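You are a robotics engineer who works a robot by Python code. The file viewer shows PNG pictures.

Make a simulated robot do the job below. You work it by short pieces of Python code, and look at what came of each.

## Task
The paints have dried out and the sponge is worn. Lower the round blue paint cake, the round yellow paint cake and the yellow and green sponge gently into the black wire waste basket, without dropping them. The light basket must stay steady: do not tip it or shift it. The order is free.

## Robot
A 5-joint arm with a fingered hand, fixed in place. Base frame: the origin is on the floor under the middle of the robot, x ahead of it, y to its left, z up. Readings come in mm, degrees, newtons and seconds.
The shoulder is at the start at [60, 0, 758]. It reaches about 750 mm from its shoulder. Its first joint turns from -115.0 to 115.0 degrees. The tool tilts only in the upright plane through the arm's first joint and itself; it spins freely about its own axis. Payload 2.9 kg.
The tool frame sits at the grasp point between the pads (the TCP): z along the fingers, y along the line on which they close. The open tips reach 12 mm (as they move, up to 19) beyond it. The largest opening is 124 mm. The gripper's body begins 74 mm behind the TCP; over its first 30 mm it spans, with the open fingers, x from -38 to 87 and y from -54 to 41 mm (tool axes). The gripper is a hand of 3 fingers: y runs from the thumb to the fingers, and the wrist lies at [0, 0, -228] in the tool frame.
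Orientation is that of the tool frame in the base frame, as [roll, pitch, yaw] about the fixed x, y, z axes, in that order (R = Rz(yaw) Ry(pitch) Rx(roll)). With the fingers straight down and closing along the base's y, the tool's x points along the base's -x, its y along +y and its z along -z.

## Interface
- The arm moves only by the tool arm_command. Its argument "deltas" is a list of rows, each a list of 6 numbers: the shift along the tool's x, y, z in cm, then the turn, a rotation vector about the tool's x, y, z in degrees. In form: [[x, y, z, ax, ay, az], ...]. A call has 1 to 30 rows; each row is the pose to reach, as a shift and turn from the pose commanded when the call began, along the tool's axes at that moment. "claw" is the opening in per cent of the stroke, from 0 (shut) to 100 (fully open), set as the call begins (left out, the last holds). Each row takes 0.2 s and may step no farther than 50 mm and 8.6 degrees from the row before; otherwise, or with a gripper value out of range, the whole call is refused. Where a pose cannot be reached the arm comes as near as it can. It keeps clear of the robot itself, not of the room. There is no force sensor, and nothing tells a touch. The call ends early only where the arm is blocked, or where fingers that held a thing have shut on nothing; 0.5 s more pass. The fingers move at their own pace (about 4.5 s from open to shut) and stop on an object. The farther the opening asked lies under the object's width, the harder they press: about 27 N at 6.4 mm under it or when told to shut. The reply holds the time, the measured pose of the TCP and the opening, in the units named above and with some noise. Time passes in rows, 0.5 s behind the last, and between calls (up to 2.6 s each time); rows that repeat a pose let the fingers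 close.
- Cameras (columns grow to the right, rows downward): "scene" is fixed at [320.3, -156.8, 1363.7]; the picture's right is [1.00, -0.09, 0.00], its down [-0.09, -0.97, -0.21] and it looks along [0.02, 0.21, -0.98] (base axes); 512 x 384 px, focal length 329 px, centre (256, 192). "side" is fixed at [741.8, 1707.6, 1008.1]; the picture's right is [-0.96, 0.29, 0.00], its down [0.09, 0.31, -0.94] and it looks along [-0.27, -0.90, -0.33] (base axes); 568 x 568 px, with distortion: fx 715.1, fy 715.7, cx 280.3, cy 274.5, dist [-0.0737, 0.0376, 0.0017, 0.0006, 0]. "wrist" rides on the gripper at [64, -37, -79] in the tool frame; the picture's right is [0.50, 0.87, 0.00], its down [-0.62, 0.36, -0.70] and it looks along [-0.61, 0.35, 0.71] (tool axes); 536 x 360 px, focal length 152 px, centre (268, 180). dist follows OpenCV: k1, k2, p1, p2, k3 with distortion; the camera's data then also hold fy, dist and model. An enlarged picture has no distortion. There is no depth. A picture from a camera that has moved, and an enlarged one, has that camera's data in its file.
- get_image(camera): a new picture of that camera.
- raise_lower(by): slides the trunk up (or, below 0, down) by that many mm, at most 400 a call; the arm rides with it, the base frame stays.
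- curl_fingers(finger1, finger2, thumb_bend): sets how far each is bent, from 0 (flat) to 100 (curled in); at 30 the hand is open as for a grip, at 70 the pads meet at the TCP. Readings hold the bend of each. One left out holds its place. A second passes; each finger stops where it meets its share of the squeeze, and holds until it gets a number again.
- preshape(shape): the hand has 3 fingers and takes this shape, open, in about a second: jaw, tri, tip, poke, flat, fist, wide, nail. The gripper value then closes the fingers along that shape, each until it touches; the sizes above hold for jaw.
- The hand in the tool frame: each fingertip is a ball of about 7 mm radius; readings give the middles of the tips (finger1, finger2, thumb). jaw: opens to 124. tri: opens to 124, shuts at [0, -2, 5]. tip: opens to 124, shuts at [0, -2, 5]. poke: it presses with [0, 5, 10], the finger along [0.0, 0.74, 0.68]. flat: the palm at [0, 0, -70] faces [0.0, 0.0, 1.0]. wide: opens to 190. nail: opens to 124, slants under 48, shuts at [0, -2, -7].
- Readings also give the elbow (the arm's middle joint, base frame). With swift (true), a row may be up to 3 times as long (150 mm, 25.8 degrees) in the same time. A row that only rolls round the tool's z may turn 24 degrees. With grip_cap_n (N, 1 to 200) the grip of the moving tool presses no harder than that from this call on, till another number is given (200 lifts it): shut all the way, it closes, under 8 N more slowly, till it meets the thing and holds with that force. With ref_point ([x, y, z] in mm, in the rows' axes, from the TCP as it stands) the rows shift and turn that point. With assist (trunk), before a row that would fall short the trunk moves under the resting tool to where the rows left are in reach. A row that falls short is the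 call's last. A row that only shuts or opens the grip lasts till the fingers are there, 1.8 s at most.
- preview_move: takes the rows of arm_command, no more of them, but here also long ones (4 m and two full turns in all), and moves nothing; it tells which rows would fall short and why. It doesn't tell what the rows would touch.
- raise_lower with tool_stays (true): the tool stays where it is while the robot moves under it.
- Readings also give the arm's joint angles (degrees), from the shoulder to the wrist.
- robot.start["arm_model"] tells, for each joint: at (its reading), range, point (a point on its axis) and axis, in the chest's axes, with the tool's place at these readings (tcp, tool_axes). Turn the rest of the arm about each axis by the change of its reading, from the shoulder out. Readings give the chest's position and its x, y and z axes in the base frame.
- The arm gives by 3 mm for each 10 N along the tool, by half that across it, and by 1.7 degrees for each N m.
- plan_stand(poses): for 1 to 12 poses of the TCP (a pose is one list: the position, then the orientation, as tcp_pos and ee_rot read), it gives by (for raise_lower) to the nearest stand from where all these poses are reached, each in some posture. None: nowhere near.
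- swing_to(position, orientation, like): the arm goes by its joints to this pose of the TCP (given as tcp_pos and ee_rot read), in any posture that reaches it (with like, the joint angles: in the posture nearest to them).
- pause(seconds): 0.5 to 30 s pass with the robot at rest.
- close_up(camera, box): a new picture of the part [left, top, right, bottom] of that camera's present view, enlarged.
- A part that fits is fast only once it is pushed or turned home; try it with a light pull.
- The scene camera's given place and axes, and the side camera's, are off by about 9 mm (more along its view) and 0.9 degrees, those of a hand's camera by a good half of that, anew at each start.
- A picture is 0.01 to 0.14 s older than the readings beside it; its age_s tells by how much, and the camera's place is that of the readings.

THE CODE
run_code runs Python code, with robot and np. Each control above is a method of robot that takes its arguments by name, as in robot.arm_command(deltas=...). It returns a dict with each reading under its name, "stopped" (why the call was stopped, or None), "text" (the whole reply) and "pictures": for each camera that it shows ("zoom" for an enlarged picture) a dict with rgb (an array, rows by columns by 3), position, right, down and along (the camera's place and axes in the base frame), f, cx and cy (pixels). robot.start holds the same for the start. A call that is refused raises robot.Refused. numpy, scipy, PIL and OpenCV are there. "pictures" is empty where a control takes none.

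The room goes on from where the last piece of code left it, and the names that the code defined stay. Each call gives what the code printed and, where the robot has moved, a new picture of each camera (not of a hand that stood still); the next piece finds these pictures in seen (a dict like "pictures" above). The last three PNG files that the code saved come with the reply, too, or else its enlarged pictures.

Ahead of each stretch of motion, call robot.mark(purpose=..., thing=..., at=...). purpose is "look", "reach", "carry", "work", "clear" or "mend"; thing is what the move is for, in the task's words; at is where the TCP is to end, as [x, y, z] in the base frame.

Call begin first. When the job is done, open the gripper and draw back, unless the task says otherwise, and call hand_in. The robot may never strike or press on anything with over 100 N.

Request:
begin()

```text
The code runs in /workdir/runs/start0.
t: 0.0
tcp_pos: [300.8, -87.9, 700.4]
ee_rot: [180.0, 0.0, -180.0]
finger_gap: 124.1
shape: jaw
bend: [30.0, 30.0, 30.0]
fingertips: [[59.3, 33.7, 4.5], [-59.1, 34.0, 4.9], [-0.3, -68.5, 4.4]]
joint angles: [20.2, 5.6, 0.0, 123.9, 0.0, 50.5, -110.2]
elbow: [117.7, -22.9, 1048.2]
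trunk travel left (down, up): [-299.0, 691.0]
chest position: [-0.3, 1.7, 758.4]
chest axes: [[1.0, -0.0002, 0.0001], [0.0002, 1.0, -0.0008], [-0.0001, 0.0008, 1.0]]
at 0 s; pictures: scene, wrist, side
```

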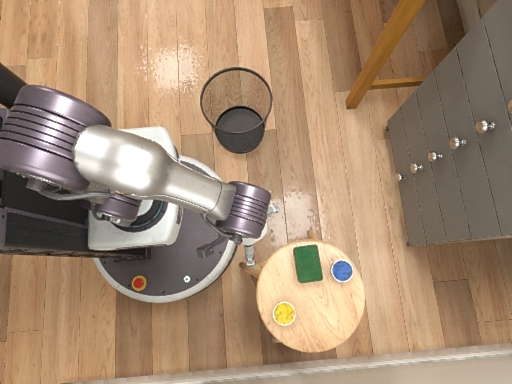

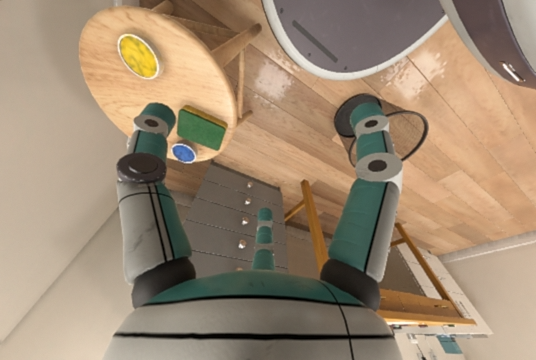

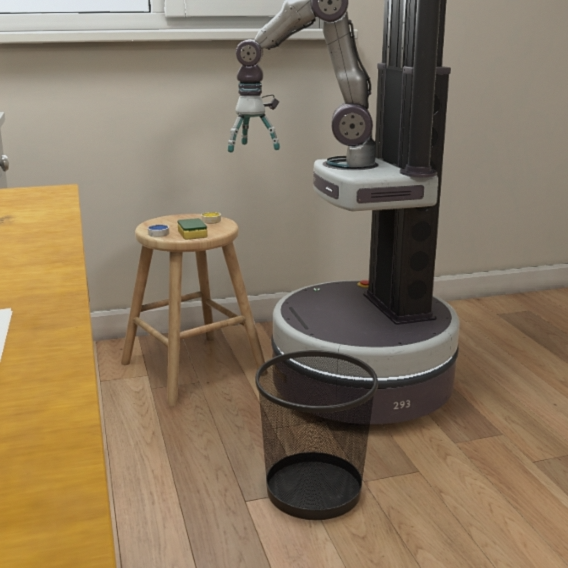

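```python
import numpy as np, cv2, json
from PIL import Image
print(robot.start.keys())
print(robot.start['arm_model'])
for k,v in robot.start['pictures'].items():
    print(k,{a:b for a,b in v.items() if a!='rgb'})
z1=robot.close_up(camera='scene',box=[250,230,378,358])['pictures']['zoom']
z2=robot.close_up(camera='side',box=[130,180,250,280])['pictures']['zoom']
z3=robot.close_up(camera='wrist',box=[70,0,270,180])['pictures']['zoom']
for z in (z1,z2,z3): print(z['rgb'].shape,{a:b for a,b in z.items() if a!='rgb'})
```

```text
dict_keys(['stopped', 'text', 't', 'tcp_pos', 'ee_rot', 'finger_gap', 'shape', 'bend', 'fingertips', 'joint angles', 'elbow', 'trunk travel left (down, up)', 'chest position', 'chest axes', 'pictures', 'arm_model'])
{'at': [20.25, 5.64, 0.0, 123.91, 0.0, 50.45, -110.23], 'range': [[-112.0, 112.0], [-18.0, 155.0], [0.0, 0.0], [2.0, 147.0], [0.0, 0.0], [-115.0, 115.0], [-172.0, 172.0]], 'point': [[60.0, -0.5, -99.9], [60.1, -0.6, 0.1], [68.2, -3.7, 87.8], [117.9, -22.2, 289.2], [190.0, -48.7, 268.5], [301.3, -89.7, 170.5], [301.2, -89.7, 100.5]], 'axis': [[-0.0001, 0.0008, -1.0], [0.3461, 0.9382, 0.0007], [0.0, 0.0, 0.0], [0.3461, 0.9382, 0.0007], [0.0, 0.0, 0.0], [0.3461, 0.9382, 0.0007], [-0.0001, 0.0008, -1.0]], 'slides': [False, False, False, False, False, False, False], 'tcp': [301.2, -89.5, -57.6], 'tool_axes': [[-1.0, 0.0002, 0.0001], [0.0002, 1.0, 0.0008], [-0.0001, 0.0008, -1.0]]}
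scene {'position': array([ 320.3, -156.8, 1363.7]), 'right': array([ 0.9957, -0.093 ,  0.    ]), 'down': array([-0.0909, -0.9733, -0.211 ]), 'along': array([ 0.0196,  0.2101, -0.9775]), 'f': 329.2, 'cx': 256.0, 'cy': 192.0, 'age_s': 0.12}
wrist {'position': array([ 238.1, -125.7,  780.2]), 'right': array([-0.4993,  0.8664, -0.0009]), 'down': array([0.6175, 0.3566, 0.701 ]), 'along': array([ 0.6077,  0.3495, -0.7131]), 'f': 151.5, 'cx': 268.0, 'cy': 180.0, 'age_s': 0.138}
side {'position': array([ 741.8, 1707.6, 1008.1]), 'right': array([-0.9577,  0.2879,  0.    ]), 'down': array([ 0.0944,  0.3139, -0.9448]), 'along': array([-0.272 , -0.9048, -0.3277]), 'f': 715.1, 'cx': 280.3, 'cy': 274.5, 'fy': 715.7, 'dist': array([-0.0737,  0.0376,  0.0017,  0.0006,  0.    ]), 'model': 'radial', 'age_s': 0.115}
(384, 512, 3) {'position': array([ 320.3, -156.8, 1363.7]), 'right': array([ 0.9957, -0.093 ,  0.    ]), 'down': array([-0.0909, -0.9733, -0.211 ]), 'along': array([ 0.0196,  0.2101, -0.9775]), 'f': 987.6, 'cx': 82.0, 'cy': -114.0, 'age_s': 0.12}
(568, 568, 3) {'position': array([ 741.8, 1707.6, 1008.1]), 'right': array([-0.9577,  0.2879,  0.    ]), 'down': array([ 0.0944,  0.3139, -0.9448]), 'along': array([-0.272 , -0.9048, -0.3277]), 'f': 3360.9, 'cx': 710.2, 'cy': 494.2, 'age_s': 0.115}
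(360, 536, 3) {'position': array([ 238.1, -125.7,  780.2]), 'right': array([-0.4993,  0.8664, -0.0009]), 'down': array([0.6175, 0.3566, 0.701 ]), 'along': array([ 0.6077,  0.3495, -0.7131]), 'f': 302.9, 'cx': 464.0, 'cy': 360.0, 'age_s': 0.138}
at 0 s; pictures: 002_zoom.png, 003_zoom.png, 004_zoom.png
```

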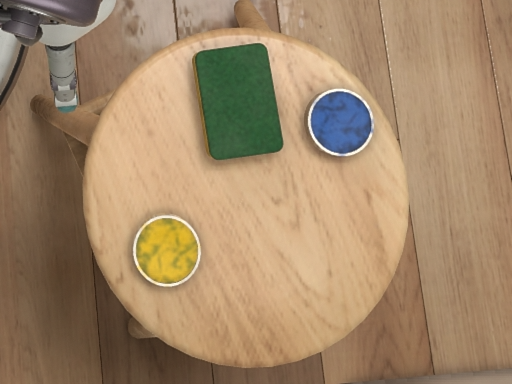

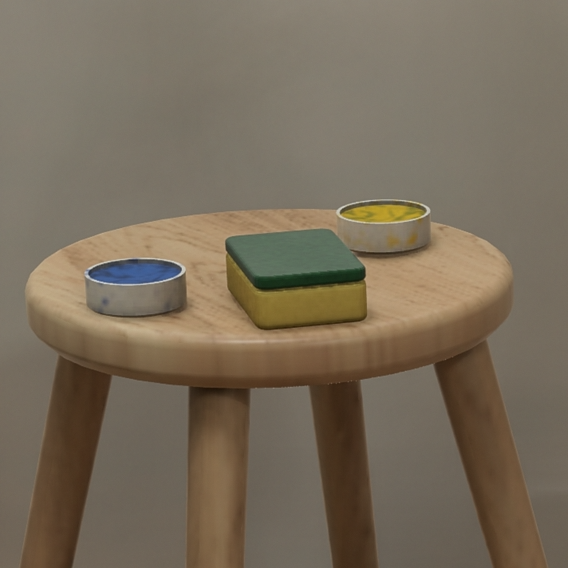

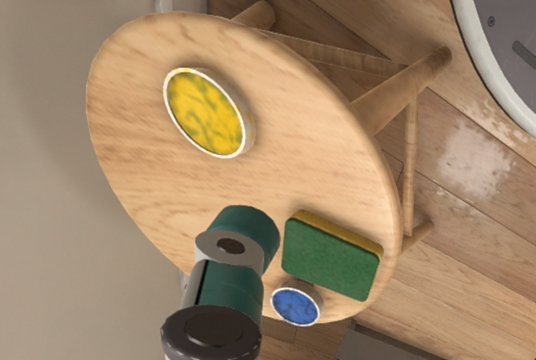

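```python
z4=robot.close_up(camera='scene',box=[172,58,300,162])['pictures']['zoom']
z5=robot.close_up(camera='side',box=[225,340,405,530])['pictures']['zoom']
z6=robot.close_up(camera='side',box=[185,20,325,160])['pictures']['zoom']
def ray(c,u,v):
    if 'dist' in c:
        K=np.array([[c['f'],0,c['cx']],[0,c['fy'],c['cy']],[0,0,1]])
        x,y=cv2.undistortPoints(np.array([[[u,v]]],float),K,np.array(c['dist']))[0,0]
    else:
        x=(u-c['cx'])/c['f'];y=(v-c['cy'])/c['f']
    d=c['right']*x+c['down']*y+c['along']
    return np.array(c['position'],float),d/np.linalg.norm(d)
def tri(*obs):
    A=np.zeros((3,3));b=np.zeros(3);rs=[]
    for c,u,v in obs:
        p,d=ray(c,u,v);M=np.eye(3)-np.outer(d,d);A+=M;b+=M@p;rs.append((p,M))
    x=np.linalg.solve(A,b)
    return x.round(1),[round(float(np.linalg.norm(M@(x-p))),1) for p,M in rs]
def onz(c,u,v,z):
    p,d=ray(c,u,v);return p+d*(z-p[2])/d[2]
def proj(c,X):
    X=np.atleast_2d(X)-c['position']
    x=X@c['right']/(X@c['along']);y=X@c['down']/(X@c['along'])
    if 'dist' in c:
        k1,k2,p1,p2,k3=c['dist'];r2=x*x+y*y;s=1+k1*r2+k2*r2**2+k3*r2**3
        x,y=x*s+2*p1*x*y+p2*(r2+2*x*x),y*s+p1*(r2+2*y*y)+2*p2*x*y
    return np.c_[c['cx']+c['f']*x,c['cy']+c.get('fy',c['f'])*y]
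print('blue',tri((z1,340.5,122.5),(z2,135,271),(z3,295,306)),tri((z1,340.5,122.5),(z2,135,271)))
print('yel',tri((z1,166.5,250.5),(z2,383.5,211),(z3,205,112)),tri((z1,166.5,250.5),(z2,383.5,211)))
print('sponge',tri((z1,239,101),(z2,295,253),(z3,330,258)),tri((z1,239,101),(z2,295,253)))
```

```text
blue (array([ 525.1, -197. ,  486.7]), [15.2, 7.7, 11.0]) (array([ 528.6, -194.9,  494.1]), [10.2, 10.2])
yel (array([ 363.8, -282.9,  491.7]), [15.7, 9.8, 7.0]) (array([ 366.7, -283.2,  495.1]), [12.5, 12.5])
sponge (array([ 436.4, -171.5,  497.6]), [17.5, 8.4, 11.3]) (array([ 441.2, -168.3,  504.3]), [12.0, 12.0])
at 0 s; pictures: 005_zoom.png, 006_zoom.png, 007_zoom.png
```

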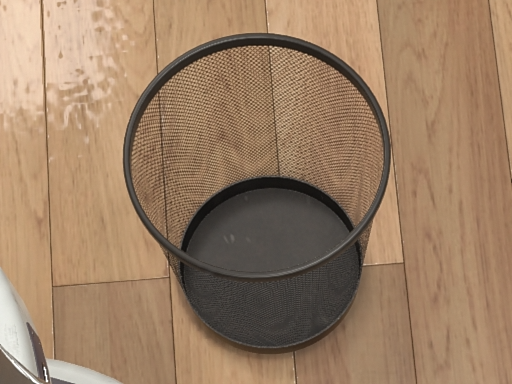

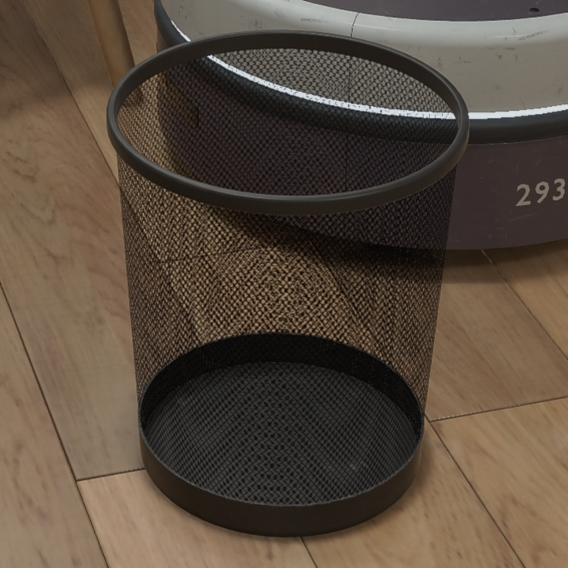

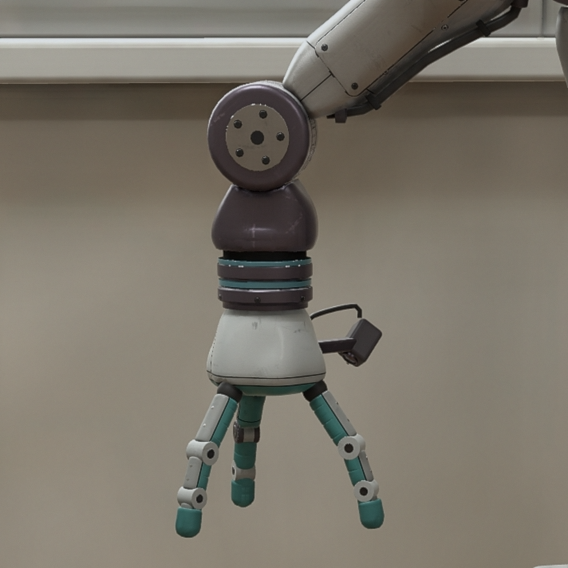

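```python
from scipy.spatial.transform import Rotation as Rot
S=robot.start
def Rof(r): return Rot.from_euler('xyz',r['ee_rot'],degrees=True).as_matrix()
tips=np.array(S['tcp_pos'])+np.array(S['fingertips'])@Rof(S).T
print(tips)
print(proj(z6,tips),proj(z6,[301,-88,928]))
print(proj(S['pictures']['wrist'],tips))
z7=robot.close_up(camera='scene',box=[190,170,310,280])['pictures']['zoom']
print(proj(z7,tips),proj(z7,[301,-88,928]))
z8=robot.close_up(camera='wrist',box=[300,70,450,190])['pictures']['zoom']
z9=robot.close_up(camera='scene',box=[80,140,260,310])['pictures']['zoom']
```

```text
[[ 241.5  -54.2  695.9]
 [ 359.9  -53.9  695.5]
 [ 301.1 -156.4  696. ]]
[[342.35991889 550.42018527]
 [162.35141862 560.32263836]
 [215.05807216 529.75957658]] [[233.5660153  173.26481785]]
[[372.84560557 125.25702663]
 [269.39522839 219.35930537]
 [167.72703975 126.26616218]]
[[126.5803448  159.14530955]
 [327.69502447 140.14572492]
 [243.15837478 327.36232021]] [[209.993154   146.60253526]]
at 0 s; pictures: 008_zoom.png, 009_zoom.png, 010_zoom.png
```

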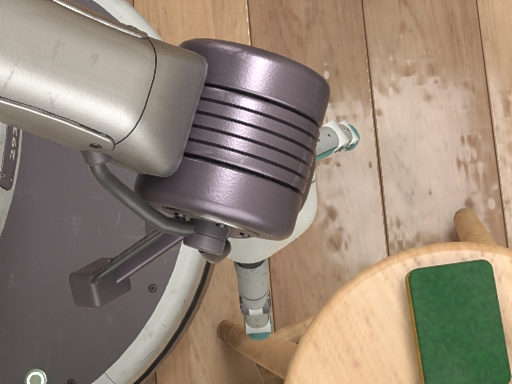

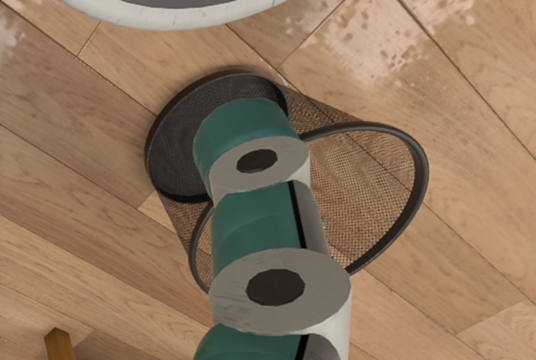

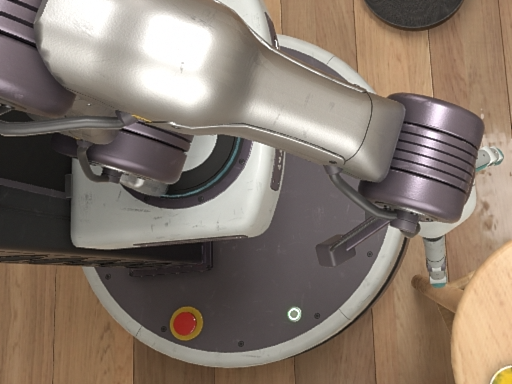

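```python
z10=robot.close_up(camera='side',box=[265,250,465,450])['pictures']['zoom']
z11=robot.close_up(camera='side',box=[95,205,305,415])['pictures']['zoom']
z12=robot.close_up(camera='wrist',box=[240,0,450,140])['pictures']['zoom']
```

```text
at 0 s; pictures: 011_zoom.png, 012_zoom.png, 013_zoom.png
```

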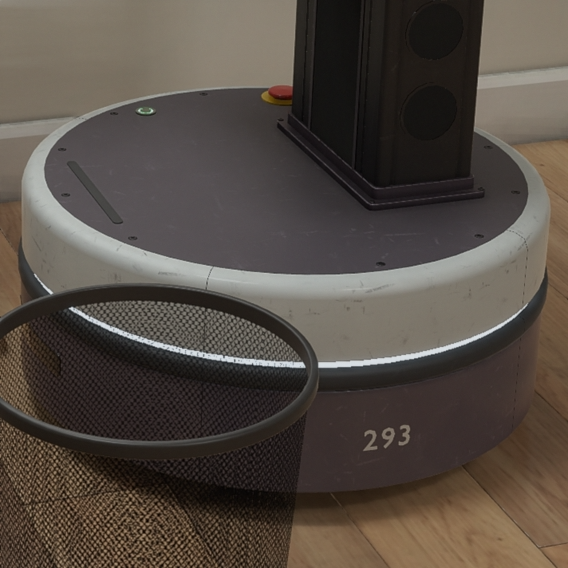

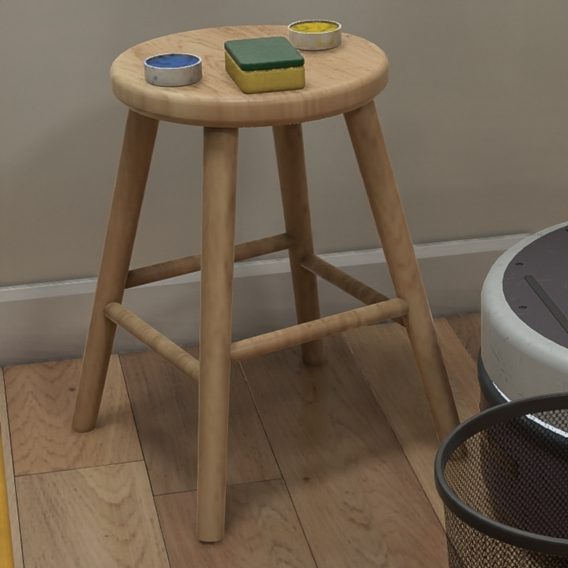

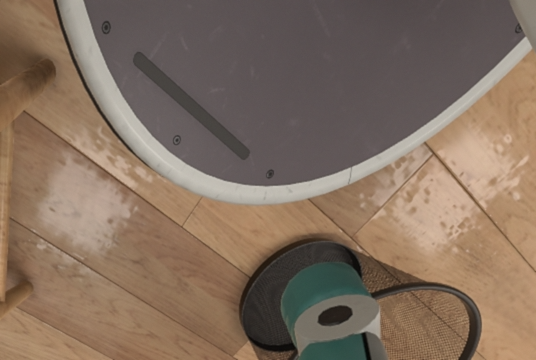

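```python
from scipy.optimize import least_squares
for z,n in [(z1,'scene'),(z2,'side'),(z3,'wrist'),(z4,'scene'),(z5,'side'),(z6,'side'),(z7,'scene'),(z8,'wrist'),(z9,'scene'),(z10,'side'),(z11,'side'),(z12,'wrist')]: z['cam']=n
P0=S['pictures']
for k in P0: P0[k]['cam']=k
z13=robot.close_up(camera='wrist',box=[110,80,300,250])['pictures']['zoom'];z13['cam']='wrist'
print(proj(z13,tips))
for uv in [(403,263),(168,279),(52,286)]:
    X=onz(z4,*uv,0);print(X,proj(z12,X),proj(z5,X),proj(z8,X))
# upsample helper
def show(z,name,box=None,s=2,pts=None):
    im=z['rgb']
    if box is None: box=[0,0,im.shape[1],im.shape[0]]
    im=np.ascontiguousarray(im[box[1]:box[3],box[0]:box[2]])
    im=cv2.resize(im,None,fx=s,fy=s,interpolation=cv2.INTER_CUBIC)
    if pts is not None:
        for p in pts:
            cv2.circle(im,(int(round((p[0]-box[0])*s)),int(round((p[1]-box[1])*s))),1,(255,0,0),-1)
    Image.fromarray(im).save(name)
```

```text
[[623.40970474  95.88220557]
 [404.3543846  295.14300438]
 [189.07283401  98.01904177]]
[461.28514616 410.80497609   0.        ] [[227.14848408 363.66825121]] [[ 40.28282727 500.75280282]] [[129.94534704 217.47928958]]
[179.86916369 416.62564839   0.        ] [[343.36394149 247.47717585]] [[393.59450178 439.09776407]] [[266.54209781  80.91119686]]
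[ 41.62070666 420.62323919   0.        ] [[423.76755029 167.90938645]] [[556.86239413 411.53592273]] [[361.0464947  -12.61079875]]
at 0 s; pictures: 014_zoom.png
```

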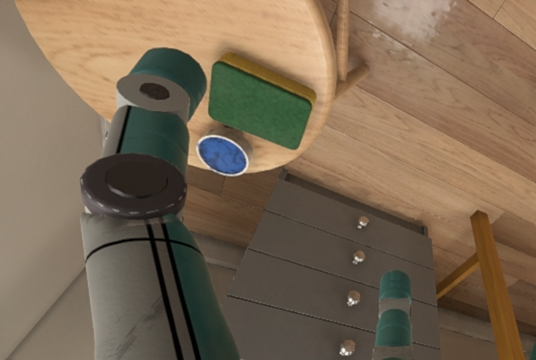

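```python
def corr(c,p):
    c2=dict(c);R=Rot.from_rotvec(np.radians(p[3:6])).as_matrix()
    B=np.c_[c['right'],c['down'],c['along']]
    c2['position']=c['position']+B@p[:3]
    B2=B@R
    c2['right'],c2['down'],c2['along']=B2.T
    return c2
pts={ # name: (known xyz or None/ z, obs)
'f1':(tips[0],[(z6,372,516,2),(z8,248,148,8)]),
'f2':(tips[1],[(z6,188,525,2),(z7,347,136,2),(z13,395,285,3)]),
'th':(tips[2],[(z6,243,495,2),(z7,260,326,2),(z13,171,81,6)]),
'j1':(0,[(z4,403,263,1.5),(z5,76,481,1.5),(z8,138,207,2),(z12,233,355,2)]),
'j2':(0,[(z4,168,279,2),(z12,352,236,2),(z8,277,69,2)]),
'j3':(0,[(z4,52,286,1.5),(z12,432,153,2)]),
'btn':(None,[(z9,294,314,1),(z10,146,111,1)]),
's1':(None,[(z9,317,316,1),(z10,114,113,1)]),
's2':(None,[(z9,241,344,1),(z10,204,93,1)]),
's3':(None,[(z9,369,254,1),(z10,62,149,1),(z12,106,27,1)]),
's4':(None,[(z10,65,195,1),(z12,177,140,1)]),
's5':(None,[(z10,133,238,1),(z12,270,174,1)]),
's6':(None,[(z10,380,264,1),(z12,518,29,1.5)]),
'blue':(None,[(z1,340.5,122.5,1),(z2,135,271,1),(z3,295,306,1.5)]),
'yel':(None,[(z1,166.5,250.5,1),(z2,383.5,211,1),(z3,205,114,2.5)]),
'sp':(None,[(z1,239,101,2),(z2,295,253,2),(z3,330,259,2.5)]),
}
names=list(pts);cams=['scene','side','wrist']
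def unpack(x):
    cp={c:x[6*i:6*i+6] for i,c in enumerate(cams)}
    return cp,{n:x[18+3*i:21+3*i] for i,n in enumerate(names)}
def res(x):
    cp,X=unpack(x);r=[]
    for c in cams:
        s=0.55 if c=='wrist' else 1
        r+=list(cp[c]/(np.array([5,5,8,.55,.55,.55])*s))
    for n in names:
        k,obs=pts[n]
        if k is not None:
            if np.ndim(k): r+=list((X[n]-k)/1.2)
            else: r.append((X[n][2]-k)/.3)
        for c,u,v,s in obs:
            r+=list((proj(corr(c,cp[c['cam']]),X[n])[0]-[u,v])/s)
    zs=[X[n][2] for n in names if n[0]=='s' and n[1].isdigit()]
    r+=list((np.array(zs)-np.mean(zs))/.3)
    return np.array(r)
x0=np.r_[np.zeros(18),np.concatenate([tri(*[o[:3] for o in pts[n][1]])[0] for n in names])]
sol=least_squares(res,x0,loss='soft_l1')
CP,X=unpack(sol.x)
np.set_printoptions(precision=2,suppress=True,linewidth=150)
print(CP);
for n in X: print(n,X[n],np.hypot(*X[n][:2]))
print(sol.fun)
```

```text
{'scene': array([-7.09,  4.26, -0.05,  0.19, -0.29, -0.41]), 'side': array([-1.7 ,  0.04, 15.63, -0.59, -0.46, -0.4 ]), 'wrist': array([ 3.48,  4.52, -1.35, -0.13, -0.02, -0.07])}
f1 [241.18 -53.56 696.04] 247.05603139857385
f2 [360.59 -53.84 695.43] 364.5918310639511
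th [ 301.   -157.41  695.9 ] 339.67336532982426
j1 [444.71 413.89  -0.02] 607.5110712346932
j2 [162.78 419.12   0.  ] 449.61946151364504
j3 [ 25.08 420.17  -0.  ] 420.9191448026035
btn [  77.74 -188.05  243.04] 203.48561499746975
s1 [ 111.22 -193.8   242.18] 223.44909525583793
s2 [  -0.77 -223.78  242.21] 223.77992435421484
s3 [ 193.33 -111.31  242.18] 223.08714531055597
s4 [223.61   0.74 242.15] 223.6149290604225
s5 [193.35 112.49 242.18] 223.69333709097037
s6 [  1.33 224.09 242.19] 224.09109610792933
blue [ 535.23 -196.51  467.38] 570.167550331401
yel [ 371.55 -289.84  467.69] 471.22588011643603
sp [ 446.02 -170.61  478.37] 477.5340960335891
[-1.42  0.85 -0.01  0.34 -0.53 -0.74 -0.34  0.01  1.95 -1.08 -0.83 -0.73  1.27  1.64 -0.31 -0.44 -0.07 -0.24 -0.27  0.53  0.11 -0.2  -0.2  -0.57
 -0.41  0.58  0.05 -0.06 -0.01 -0.11 -0.3   0.47  0.61  0.07 -0.08 -0.84 -0.09 -0.42 -0.43 -0.13 -0.3   0.84 -0.16 -0.06 -0.2  -0.18  0.33 -0.16
 -1.04  0.72 -0.39  0.49  0.02 -0.27 -0.63 -0.31  0.15 -0.52 -0.62 -0.01  0.16  0.18  0.44  0.15 -0.05 -0.01 -0.04  0.01  0.17  0.01  0.12 -0.06
 -0.15  0.14 -0.09  0.43  0.86 -0.12 -0.02 -0.01  0.18 -0.27  0.27 -0.35 -0.11  0.23 -0.26  0.04  0.23 -0.11 -0.38  0.25  0.38 -0.11 -0.01  0.02
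  0.12  0.12 -0.31  0.55  0.1   0.08  0.15  0.02 -0.02  0.23 -0.38  0.17  0.1   0.19 -0.37  1.62 -0.01  0.09  0.   -0.1  -0.    0.02]
at 0 s; pictures: none, as the robot has not moved
```

```python
def C(z,cam=None): return corr(z,CP[cam or z['cam']])
def circ(P):
    P=np.array(P)[:,:2];A=np.c_[2*P,np.ones(len(P))];s=np.linalg.lstsq(A,(P**2).sum(1),rcond=None)[0]
    return s[:2],np.sqrt(s[2]+s[0]**2+s[1]**2)
c1,c2,c3,c4,c5=C(z1),C(z2),C(z3),C(z4),C(z5)
print('blue',circ([onz(c1,*p,467.5) for p in [(307,122),(374,122),(340,89),(340,156.5)]]))
print('yel',circ([onz(c1,*p,467.5) for p in [(132.5,250),(201,250),(167,214.5),(167,286.5)]]))
# heights from side
def zat(c,u,v,xy):
    p,d=ray(c,u,v);t=((np.array(xy)-p[:2])@d[:2])/(d[:2]@d[:2]);return p+t*d
print('blue front bottom',zat(c2,136,316,[538,-167]),zat(c2,136,284,[538,-167]))
print('yel front bottom',zat(c2,384,252,[377,-261]),zat(c2,384,223,[377,-261]))
cs=[onz(c1,*p,478) for p in [(194,52),(266,42),(284,150),(211,161)]];print(cs,np.mean(cs,0))
for i in range(4):
    d=cs[(i+1)%4]-cs[i];print(np.linalg.norm(d),np.degrees(np.arctan2(d[1],d[0])))
print('sponge front',zat(c2,312,325,[443,-123]),zat(c2,312,286,[443,-123]),zat(c2,312,273,[443,-125]))
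print('stool',circ([onz(c1,*p,445) for p in [(84,195),(409,195),(246,28),(246,367)]]))
for z in (270,280,290,300):
    print(z,circ([onz(c4,*p,z) for p in [(127,158),(387,155),(258,39),(258,275)]]),circ([onz(c5,*p,z) for p in [(112,116),(464,119),(288,35),(288,198)]]))
print('bottom',circ([onz(c4,*p,0) for p in [(181,268),(361,265),(271,353)]]),circ([onz(c5,*p,0) for p in [(141,450),(421,450),(281,537)]]))
for z in (0,3,6,10):print(z,onz(c5,281,361,z),onz(c4,271,188,z))
print(onz(c5,281,537,0))
```

```text
blue (array([ 535.23, -196.52]), np.float64(29.235308469766984))
yel (array([ 371.7, -289.6]), np.float64(29.336686191968276))
blue front bottom [ 539.32 -167.14  449.32] [ 538.32 -167.03  468.28]
yel front bottom [ 377.41 -261.08  449.92] [ 376.89 -260.98  468.16]
[array([ 412.16, -124.94,  478.  ]), array([ 476.65, -121.67,  478.  ]), array([ 480.63, -214.88,  478.  ]), array([ 416.64, -218.66,  478.  ])] [ 446.52 -170.04  478.  ]
64.57325571934402 2.9005789478931736
93.29684623059407 -87.55573216422945
64.10313786403624 -176.62207612541627
93.8283303772846 92.73529064184109
sponge front [ 445.46 -123.4   449.17] [ 444.65 -123.27  472.12] [ 444.07 -125.17  479.18]
stool (array([ 448.85, -249.59]), np.float64(144.59568828853045))
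270 (array([287.3, 425.6]), np.float64(126.8593044848755)) (array([275.65, 385.91]), np.float64(127.26315626702706))
280 (array([287.53, 420.24]), np.float64(125.69849328100736)) (array([281.97, 403.75]), np.float64(125.52681374419265))
290 (array([287.77, 414.87]), np.float64(124.53768207713813)) (array([288.3 , 421.58]), np.float64(123.79047122135756))
300 (array([288.  , 409.51]), np.float64(123.37687087327015)) (array([294.62, 439.41]), np.float64(122.05412869852428))
bottom (array([287.06, 421.74]), np.float64(107.78689381114287)) (array([284.71, 414.1 ]), np.float64(106.69133154672558))
0 [249.38 310.82   0.  ] [294.74 524.37  -0.  ]
3 [250.84 314.95   3.  ] [294.78 522.86   3.  ]
6 [252.31 319.09   6.  ] [294.82 521.35   6.  ]
10 [254.26 324.6   10.  ] [294.87 519.35  10.  ]
[318.69 515.23   0.  ]
at 0 s; pictures: none, as the robot has not moved
```

```python
z14=robot.close_up(camera='side',box=[225,0,385,160])['pictures']['zoom'];z14['cam']='side'
z15=robot.close_up(camera='scene',box=[100,120,290,270])['pictures']['zoom'];z15['cam']='scene'
AM=S['arm_model'];ch=np.array(S['chest position']);CA=np.array(S['chest axes'])
JP=np.array(AM['point'])@CA+ch
print(JP)
show(z14,'a.png',[0,0,568,400],2,proj(C(z14),JP))
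show(z15,'b.png',None,2,proj(C(z15),JP))
```

```text
[[  59.71    1.11  658.51]
 [  59.8     1.09  758.51]
 [  67.89   -1.94  846.21]
 [ 117.57  -20.29 1047.63]
 [ 189.66  -46.82 1026.96]
 [ 300.97  -87.92  929.  ]
 [ 300.87  -87.98  859.  ]]
at 0 s; pictures: a.png, b.png
```

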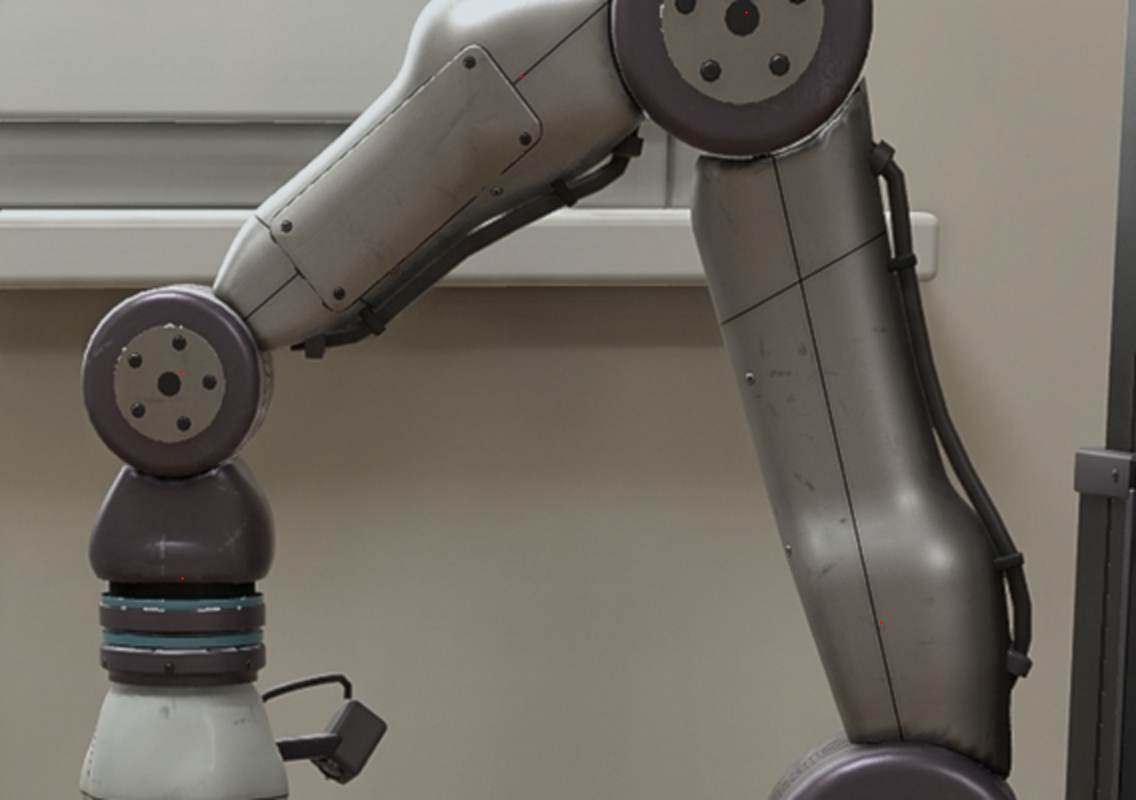

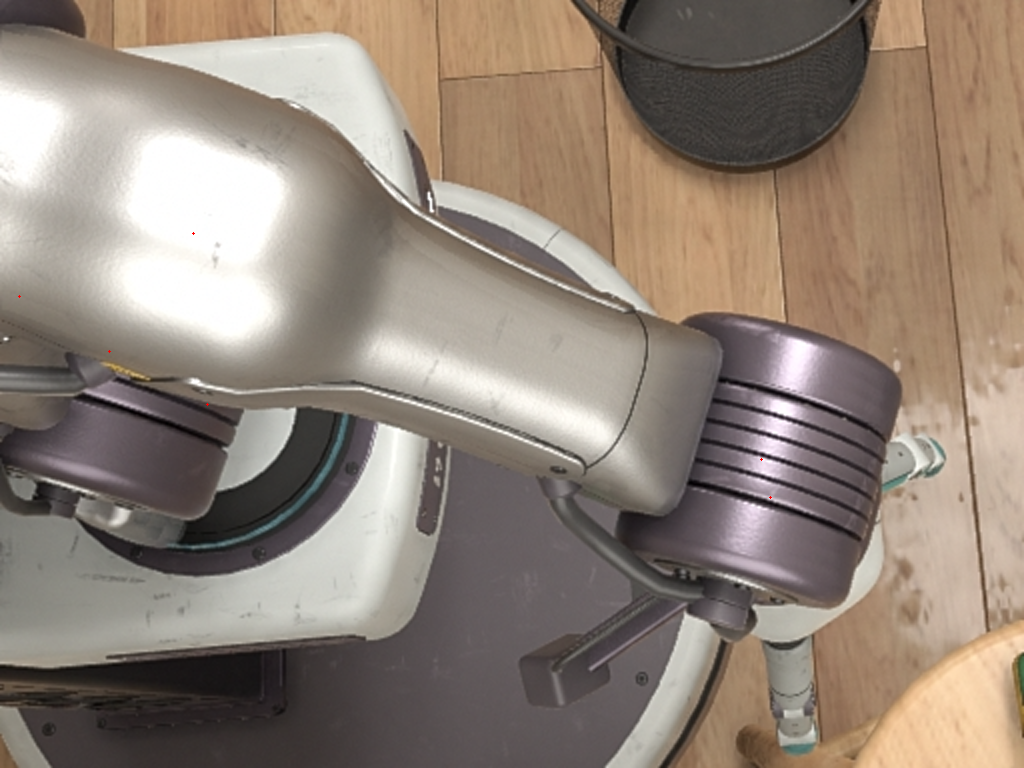

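```python
from scipy.optimize import differential_evolution
SH=np.array([60,0.5]);BC=np.array([287.,416.]);BR=np.linalg.norm(BC-SH);BAZ=np.arctan2(*(BC-SH)[::-1])
U=np.array([np.cos(BAZ),np.sin(BAZ)]);V=np.array([-U[1],U[0]])
L1,L2=295.7,228.6
def pose(p,tilt,j7):
    # tilt: tip leans outward; j7: last joint reading
    az=np.arctan2(p[1]-SH[1],p[0]-SH[0])
    R0=np.diag([-1.,1,-1])
    return (Rot.from_euler('z',az)*Rot.from_euler('y',-tilt,degrees=True)*Rot.from_euler('z',-90-j7,degrees=True)).as_matrix()@R0
print(pose(S['tcp_pos'],0,-110.2))
FD=np.array([[.866,.5],[-.866,.5],[0,-1]])
def hand(d):
    s=[]
    for f in FD:
        s+=[[*(f*d),12,9],[*(f*(d+6)),-4,11],[*(f*(.5*d+24)),-34,12]]
    s+=[[70,-40.5,-90,20],[70,-40,-118,5],[0,0,-85,42]]
    return np.array(s)
def spheres(p,tilt,j7,d,zs=459.4):
    R=pose(p,tilt,j7);h=hand(d);H=np.c_[p+h[:,:3]@R.T,h[:,3]]
    w=p-228*R[:,2];az=np.arctan2(p[1]-SH[1],p[0]-SH[0]);e=np.array([np.cos(az),np.sin(az),0]);l=np.array([-e[1],e[0],0]);up=np.array([0,0,1.])
    r=(w[:2]-SH)@e[:2];D=np.hypot(r,zs-w[2])
    a=np.arctan2(zs-w[2],r)+np.arccos(np.clip((D*D+L2*L2-L1*L1)/(2*D*L2),-1,1))+np.radians(8.3)
    ax=-e*np.cos(a)+up*np.sin(a);nd=-e*np.sin(a)-up*np.cos(a)
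    F=[[*(w+l*k),35] for k in (-25,18)]
    for t in np.arange(40,170,8):
        o=np.interp(t,[40,61,102,139,167],[27,33,33,41,42])
        for k in (-32,0,28): F.append([*(w+ax*t+nd*(o-5)+l*k),5])
    return H,np.array(F),D
def wall(Sp):
    rho=np.linalg.norm(Sp[:,:2]-BC,axis=1);z=Sp[:,2]
    a=np.array([102,0.]);b=np.array([119,293.]);q=np.c_[rho,z]-a;t=np.clip(q@(b-a)/((b-a)@(b-a)),0,1)
    dist=np.linalg.norm(q-np.outer(t,b-a),axis=1)
    dist=np.minimum(dist,np.hypot(rho-125,z-288)-6)
    sg=np.where((z<293)&(rho>102+17*z/293),-1,1)
    return dist*sg-Sp[:,3]
def sdbox(P,c,R):
    q=np.abs((P-c)@R[:2,:2])-[32-6,47-6]
    return np.linalg.norm(np.maximum(q,0),axis=1)+np.minimum(q.max(1),0)-6
def ev(x,full=False):
    out={};Pp=[]
    for i,n in enumerate(['b','y','s']):
        u,v,t,j=x[4*i:4*i+4];p=np.r_[BC+u*U+v*V,27 if i<2 else 33];Pp.append(p)
        H,F,D=spheres(p,t,j,42 if i<2 else 51)
        out[n+'hand']=wall(H).min();out[n+'arm']=wall(F).min();out[n+'reach']=(524-D)*2
        if i==1: out['yb']=2*(np.linalg.norm(H[[0,3,6,1,4,7],:2]-Pp[0][:2],axis=1)-29.3-H[[0,3,6,1,4,7],3]).min();out['yb2']=2*(np.linalg.norm(p[:2]-Pp[0][:2])-58.6)
        if i==2:
            R=pose(p,0,j);c=(p+9*R[:,1])[:2]
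            out['sc']=2*(sdbox(np.array(Pp)[:2,:2],c,R)-29.3).min()
            out['sf']=2*min((np.linalg.norm(H[[0,3,6],:2]-q[:2],axis=1)-38.3).min() for q in Pp[:2])
            cor=np.array([[*(c+R[:2,:2]@[a*26,b*41]),5,6] for a in(-1,1) for b in(-1,1)])
            out['sw']=wall(cor).min()
    if full: return out,Pp
    v=np.array(list(out.values()))
    return np.log(np.exp(-v/1.5).sum())*1.5+0.02*(x[2]**2+x[6]**2+x[10]**2)
for bounds in ([(-60,60),(-60,60),(0,7),(-130,30),(-60,60),(-60,60),(-5,5),(-130,130),(-60,60),(-60,0),(-4,4),(-130,80)],
               [(-60,60),(-60,60),(0,7),(-130,30),(-60,60),(-60,60),(-5,5),(-165,130),(-60,60),(0,60),(-4,4),(-168,-60)]):
  for seed in (0,1):
    r=differential_evolution(ev,bounds,maxiter=70,popsize=10,seed=seed)
    print(r.x.reshape(3,4),{k:round(float(v),1) for k,v in ev(r.x,True)[0].items()})
```

```text
[[-1. -0.  0.]
 [-0.  1.  0.]
 [ 0.  0. -1.]]
[[  7.18  47.08   2.54 -84.4 ]
 [-41.36   3.98  -0.47  88.16]
 [  5.3  -44.06   1.34 -41.83]] {'bhand': 6.8, 'barm': 4.4, 'breach': 17.6, 'yhand': 8.1, 'yarm': 13.6, 'yreach': 88.5, 'yb': 20.9, 'yb2': 12.6, 'shand': 5.1, 'sarm': 7.2, 'sreach': 17.6, 'sc': 10.2, 'sf': 5.8, 'sw': 12.1}
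[[  2.85  43.86   1.6  -80.33]
 [-51.13   8.98  -2.16  71.92]
 [ 22.14 -20.47   4.    -9.39]] {'bhand': 12.7, 'barm': 5.9, 'breach': 19.3, 'yhand': 6.1, 'yarm': 10.4, 'yreach': 93.8, 'yb': 8.0, 'yb2': 11.3, 'shand': 6.7, 'sarm': 12.2, 'sreach': 8.6, 'sc': 7.5, 'sf': 9.0, 'sw': 11.2}
[[  -8.3   -44.22    0.    -20.71]
 [ -50.44    3.73   -0.75   64.71]
 [   8.46   32.36    1.19 -102.5 ]] {'bhand': 10.6, 'barm': 4.0, 'breach': 28.0, 'yhand': 7.4, 'yarm': 9.5, 'yreach': 102.9, 'yb': 9.0, 'yb2': 10.5, 'shand': 5.5, 'sarm': 12.9, 'sreach': 12.4, 'sc': 6.5, 'sf': 7.0, 'sw': 6.5}
[[   6.17  -45.13    3.82  -46.14]
 [ -48.39  -13.92   -1.94   40.32]
 [  -2.5    32.9     0.46 -121.54]] {'bhand': 10.3, 'barm': 3.9, 'breach': 28.9, 'yhand': 7.1, 'yarm': 8.0, 'yreach': 90.2, 'yb': 12.8, 'yb2': 8.5, 'shand': 5.8, 'sarm': 15.0, 'sreach': 27.2, 'sc': 6.5, 'sf': 7.8, 'sw': 7.0}
at 0 s; pictures: none, as the robot has not moved
```

```python
from scipy.optimize import minimize
def spheres(p,tilt,j7,d,zs=459.4):
    R=pose(p,tilt,j7);h=hand(d);H=np.c_[p+h[:,:3]@R.T,h[:,3]]
    w=p-228*R[:,2];az=np.arctan2(p[1]-SH[1],p[0]-SH[0]);e=np.array([np.cos(az),np.sin(az),0]);l=np.array([-e[1],e[0],0]);up=np.array([0,0,1.])
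    r=(w[:2]-SH)@e[:2];D=np.hypot(r,zs-w[2])
    a=np.arctan2(zs-w[2],r)+np.arccos(np.clip((D*D+L2*L2-L1*L1)/(2*D*L2),-1,1))+np.radians(8.3)
    ax=-e*np.cos(a)+up*np.sin(a);nd=-e*np.sin(a)-up*np.cos(a)
    t=np.arange(40,170,6.);oc=np.interp(t,[40,61,102,139,167],[27,33,33,41,42]);ob=np.interp(t,[40,61,102,139,174],[16,21,26,30,35])
    F=[np.array([[*(w+l*k),35] for k in (-20,10)])]
    for k,o in ((-25,ob),(25,ob),(0,oc),(-14,oc),(14,oc)):
        F.append(np.c_[w+np.outer(t,ax)+np.outer(o-5,nd)+l*k,np.full(len(t),5)])
    return H,np.vstack(F),D
def ev(x,order='bys',full=False):
    out={};done=[];Pp={}
    for n in order:
        i='bys'.index(n);u,v,t,j=x[4*i:4*i+4];p=np.r_[BC+u*U+v*V,27 if i<2 else 34];Pp[n]=p
        H,F,D=spheres(p,t,j,41 if i<2 else 50)
        out[n+'hand']=wall(H).min();out[n+'arm']=wall(F).min();out[n+'reach']=(524-D)*2
        if i<2:
            body=np.array([[*p[:2],5,29.3]]);sd=lambda Q,p=p:np.linalg.norm(Q-p[:2],axis=1)-29.3
        else:
            R=pose(p,0,j);c=(p+9*R[:,1])[:2]
            body=np.array([[*(c+R[:2,:2]@[a*26,b*41]),5,6] for a in np.linspace(-1,1,7) for b in np.linspace(-1,1,11)]);sd=lambda Q,c=c,R=R:sdbox(Q,c,R)
        out[n+'w']=wall(body).min()
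        for m,f in done:
            out[n+m+'f']=2.5*(f(H[[0,3,6],:2])-8).min();out[n+m]=2.5*(f(body[:,:2])-body[:,3]).min()
        done.append((n,sd))
    if full: return {k:round(float(v),1) for k,v in out.items()},Pp
    v=np.array(list(out.values()))
    return np.log(np.exp(-v/1.5).sum())*1.5+0.01*(x[2]**2+x[6]**2+x[10]**2)
starts=[[25,35,6,-84,-41,30,0,-150,0,-40,1,-10],[7,47,2.5,-84,-41,4,0,88,5,-44,1,-42],[20,-40,6,-20,-45,-15,-2,40,0,35,0,-120],[40,10,8,-60,-25,40,0,-150,-20,-30,0,20],[40,-10,8,-60,-25,-40,0,30,-20,30,0,-160],[15,40,5,-100,15,-40,5,-20,-45,0,0,90]]
for order in ('bys','bsy'):
  for s in starts:
    r=minimize(ev,s,args=(order,),method='Powell',options=dict(maxfev=2500))
    o=ev(r.x,order,True)[0]
    print(order,round(r.fun,1),r.x.round(0),sorted(o.items(),key=lambda k:k[1])[:5])
```

```text
bys -6.8 [  32.   38.    9.  -48.  -36.   29.   -1. -137.  -18.  -37.   -5.   -9.] [('shand', 9.2), ('bhand', 9.7), ('sbf', 11.3), ('barm', 11.7), ('yhand', 12.2)]
bys -7.1 [  9.  49.   3. -74. -44.   6.  -1.  68.   5. -41.   2. -42.] [('shand', 8.7), ('bhand', 9.0), ('barm', 10.2), ('sbf', 10.3), ('yhand', 13.5)]
bys -6.6 [   9.  -49.    3.  -46.  -46.  -15.   -2.   40.    3.   30.    1. -119.] [('shand', 8.8), ('bhand', 8.9), ('yhand', 9.9), ('barm', 10.1), ('sw', 10.4)]
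bys -6.6 [  45.   22.   12.  -26.  -22.   41.   -2. -113.  -30.  -27.   -4.   13.] [('shand', 9.7), ('bhand', 10.2), ('sbf', 11.6), ('barm', 11.8), ('yhand', 12.3)]
bys -5.6 [  40.  -33.   11.  -82.  -24.  -40.   -0.   -5.  -13.   27.   -0. -157.] [('bhand', 8.3), ('shand', 8.4), ('barm', 10.8), ('sb', 11.1), ('sw', 11.3)]
bys -6.1 [ 27.  35.   7. -53.  33. -38.   9. -73. -37.  17.  -2.  87.] [('shand', 8.9), ('yhand', 9.4), ('sb', 11.0), ('yarm', 11.5), ('barm', 12.4)]
bsy -6.1 [  31.   38.    8.  -48.  -35.   27.   -1. -149.  -18.  -38.   -4.  -10.] [('shand', 8.0), ('yhand', 9.8), ('bhand', 10.4), ('barm', 10.9), ('ysf', 11.0)]
bsy -6.5 [  8.  49.   3. -75. -47.  16.  -2.  81.   5. -42.   1. -42.] [('shand', 8.1), ('yhand', 8.9), ('bhand', 9.5), ('barm', 10.3), ('ysf', 10.3)]
bsy -6.2 [   8.  -49.    3.  -44.  -44.  -10.   -5.   57.   31.   20.    7. -140.] [('shand', 8.8), ('bhand', 9.5), ('yhand', 9.6), ('ysf', 9.9), ('barm', 10.3)]
bsy -5.8 [  45.   22.   12.  -25.  -21.   39.   -0. -125.  -30.  -29.   -2.   12.] [('shand', 8.7), ('yhand', 9.5), ('bhand', 10.3), ('ysf', 10.9), ('barm', 11.1)]
bsy -5.7 [  43.  -23.   11.  -91.  -18.  -42.    0.   -3.    5.   41.    1. -198.] [('shand', 8.4), ('yhand', 9.0), ('ysf', 10.1), ('bhand', 10.8), ('barm', 11.2)]
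bsy -2.9 [ 23.  48.   6. -60.  26. -32.   6. -24. -41.  20.  -3.  90.] [('shand', 5.1), ('yhand', 6.0), ('bhand', 6.5), ('ys', 8.0), ('ybf', 8.4)]
at 0 s; pictures: none, as the robot has not moved
```

```python
from scipy.interpolate import BSpline
SH=np.array([59.8,1.1])
cur=dict(p=np.array(S['tcp_pos'],float),tilt=0.,j=-110.23)
def cyl(p,t,j): return np.array([np.arctan2(p[1]-SH[1],p[0]-SH[0]),np.hypot(p[0]-SH[0],p[1]-SH[1]),p[2],t,j])
def uncyl(q): return np.array([SH[0]+q[1]*np.cos(q[0]),SH[1]+q[1]*np.sin(q[0]),q[2]]),q[3],q[4]
def plan(ctrl,step=40,rot=7.5,ramp=3,start=None):
    st=start or (cur['p'],cur['tilt'],cur['j'])
    Q=np.array([cyl(*st)]+[cyl(np.array(c[0],float),c[1],c[2]) for c in ctrl]);n=len(Q);k=min(2,n-1)
    sp=BSpline(np.r_[[0]*k,np.linspace(0,1,n-k+1),[1]*k],Q,k)
    s=np.linspace(0,1,400);W=[uncyl(q) for q in sp(s)]
    P=np.array([w[0] for w in W]);Rs=Rot.from_matrix([pose(*w) for w in W])
    c=np.maximum(np.linalg.norm(np.diff(P,axis=0),axis=1)/step,np.degrees((Rs[:-1].inv()*Rs[1:]).magnitude())/rot)
    c=np.r_[0,np.cumsum(c+1e-9)]
    for N in range(1,200):
        i=np.arange(N);v=np.minimum(1,np.minimum(i+1,N-i)/(ramp+1))
        if v.sum()>=c[-1]:break
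    return [uncyl(q) for q in sp(np.interp(np.cumsum(v)/v.sum()*c[-1],c,s))]
def rows(W):
    R0=pose(cur['p'],cur['tilt'],cur['j'])
    return [[*map(float,R0.T@(w[0]-cur['p'])/10),*map(float,Rot.from_matrix(R0.T@pose(*w)).as_rotvec(degrees=True))] for w in W]
def go(W,**kw):
    global last
    last=robot.arm_command(deltas=rows(W),**kw)
    cur.update(p=np.array(W[-1][0]),tilt=W[-1][1],j=W[-1][2])
    print(len(W),'rows; cmd',cur,'\n',last['text'],'\nstopped',last['stopped'])
    return last
PB=np.array([535.2,-196.5,472.])
ax=pose(PB,3,-80)[:,2]
W=plan([(PB-130*ax,3,-80),(PB-55*ax,3,-80)])
print(len(W),robot.preview_move(deltas=rows(W))['text'])
robot.mark(purpose='reach',thing='round blue paint cake',at=PB.tolist())
go(W,claw=70);
```

```text
11 every row is in reach
fingertips at the last pose, as now bent (base frame): [[502.0, -136.0, 520.0], [601.0, -199.0, 526.0], [496.0, -255.0, 522.0]]
11 rows; cmd {'p': array([ 532.54, -195.4 ,  526.92]), 'tilt': np.float64(3.0), 'j': np.float64(-80.0)} 
 t: 2.7
tcp_pos: [534.0, -195.4, 527.7]
ee_rot: [179.4, 2.9, 147.6]
finger_gap: 85.4
shape: jaw
bend: [42.0, 42.0, 44.0]
fingertips: [[42.4, 25.1, 5.4], [-42.9, 25.2, 5.2], [0.4, -50.6, 5.2]]
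joint angles: [22.5, 68.6, 0.0, 49.9, 0.0, 58.4, -80.1]
elbow: [323.4, -110.8, 833.8]
joints allow a turn about the tool's z of: [250.0, -90.0]
trunk travel left (down, up): [-299.0, 691.0]
chest position: [1.5, 0.1, 758.3]
chest axes: [[1.0, 0.0, -0.0012], [0.0, 1.0, -0.0003], [0.0012, 0.0003, 1.0]] 
stopped None
at 3 s; pictures: scene, wrist, side
```

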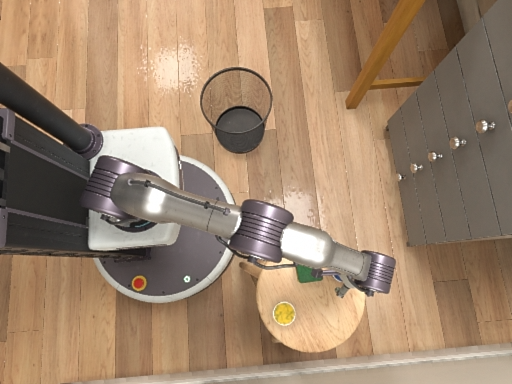

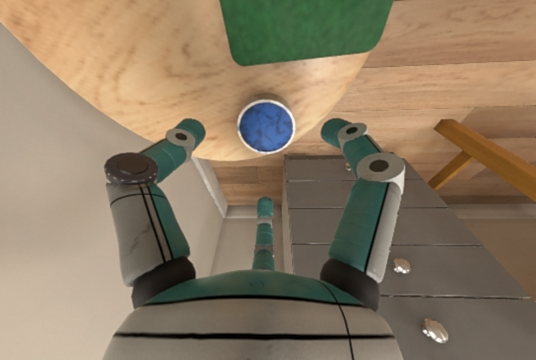

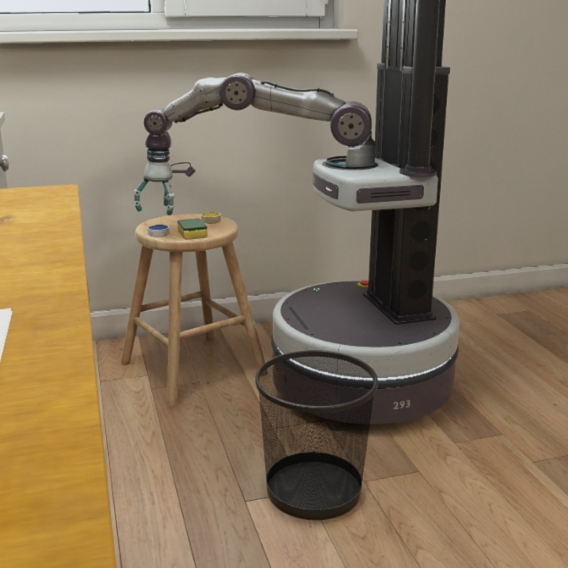

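```python
def zoom(cam,box):
    z=robot.close_up(camera=cam,box=box)['pictures']['zoom'];z['cam']=cam;return z
def ring(c,r,z,n=36):
    a=np.linspace(0,2*np.pi,n,endpoint=False);return np.c_[c[0]+r*np.cos(a),c[1]+r*np.sin(a),np.full(n,z)]
def tipsof(r): return np.array(r['tcp_pos'])+np.array(r['fingertips'])@Rof(r).T
za=zoom('side',[115,140,235,260]);zb=zoom('wrist',[170,20,400,225])
T=tipsof(last);print(T)
show(za,'a.png',None,2,proj(C(za),np.vstack([T,ring(PB,29.3,467.7)])))
show(zb,'b.png',None,2,proj(C(zb),np.vstack([T,ring(PB,29.3,467.7),cs])))
```

```text
[[ 511.94 -151.61  520.42]
 [ 583.92 -197.17  524.94]
 [ 506.83 -238.02  521.96]]
at 3 s; pictures: a.png, b.png
```

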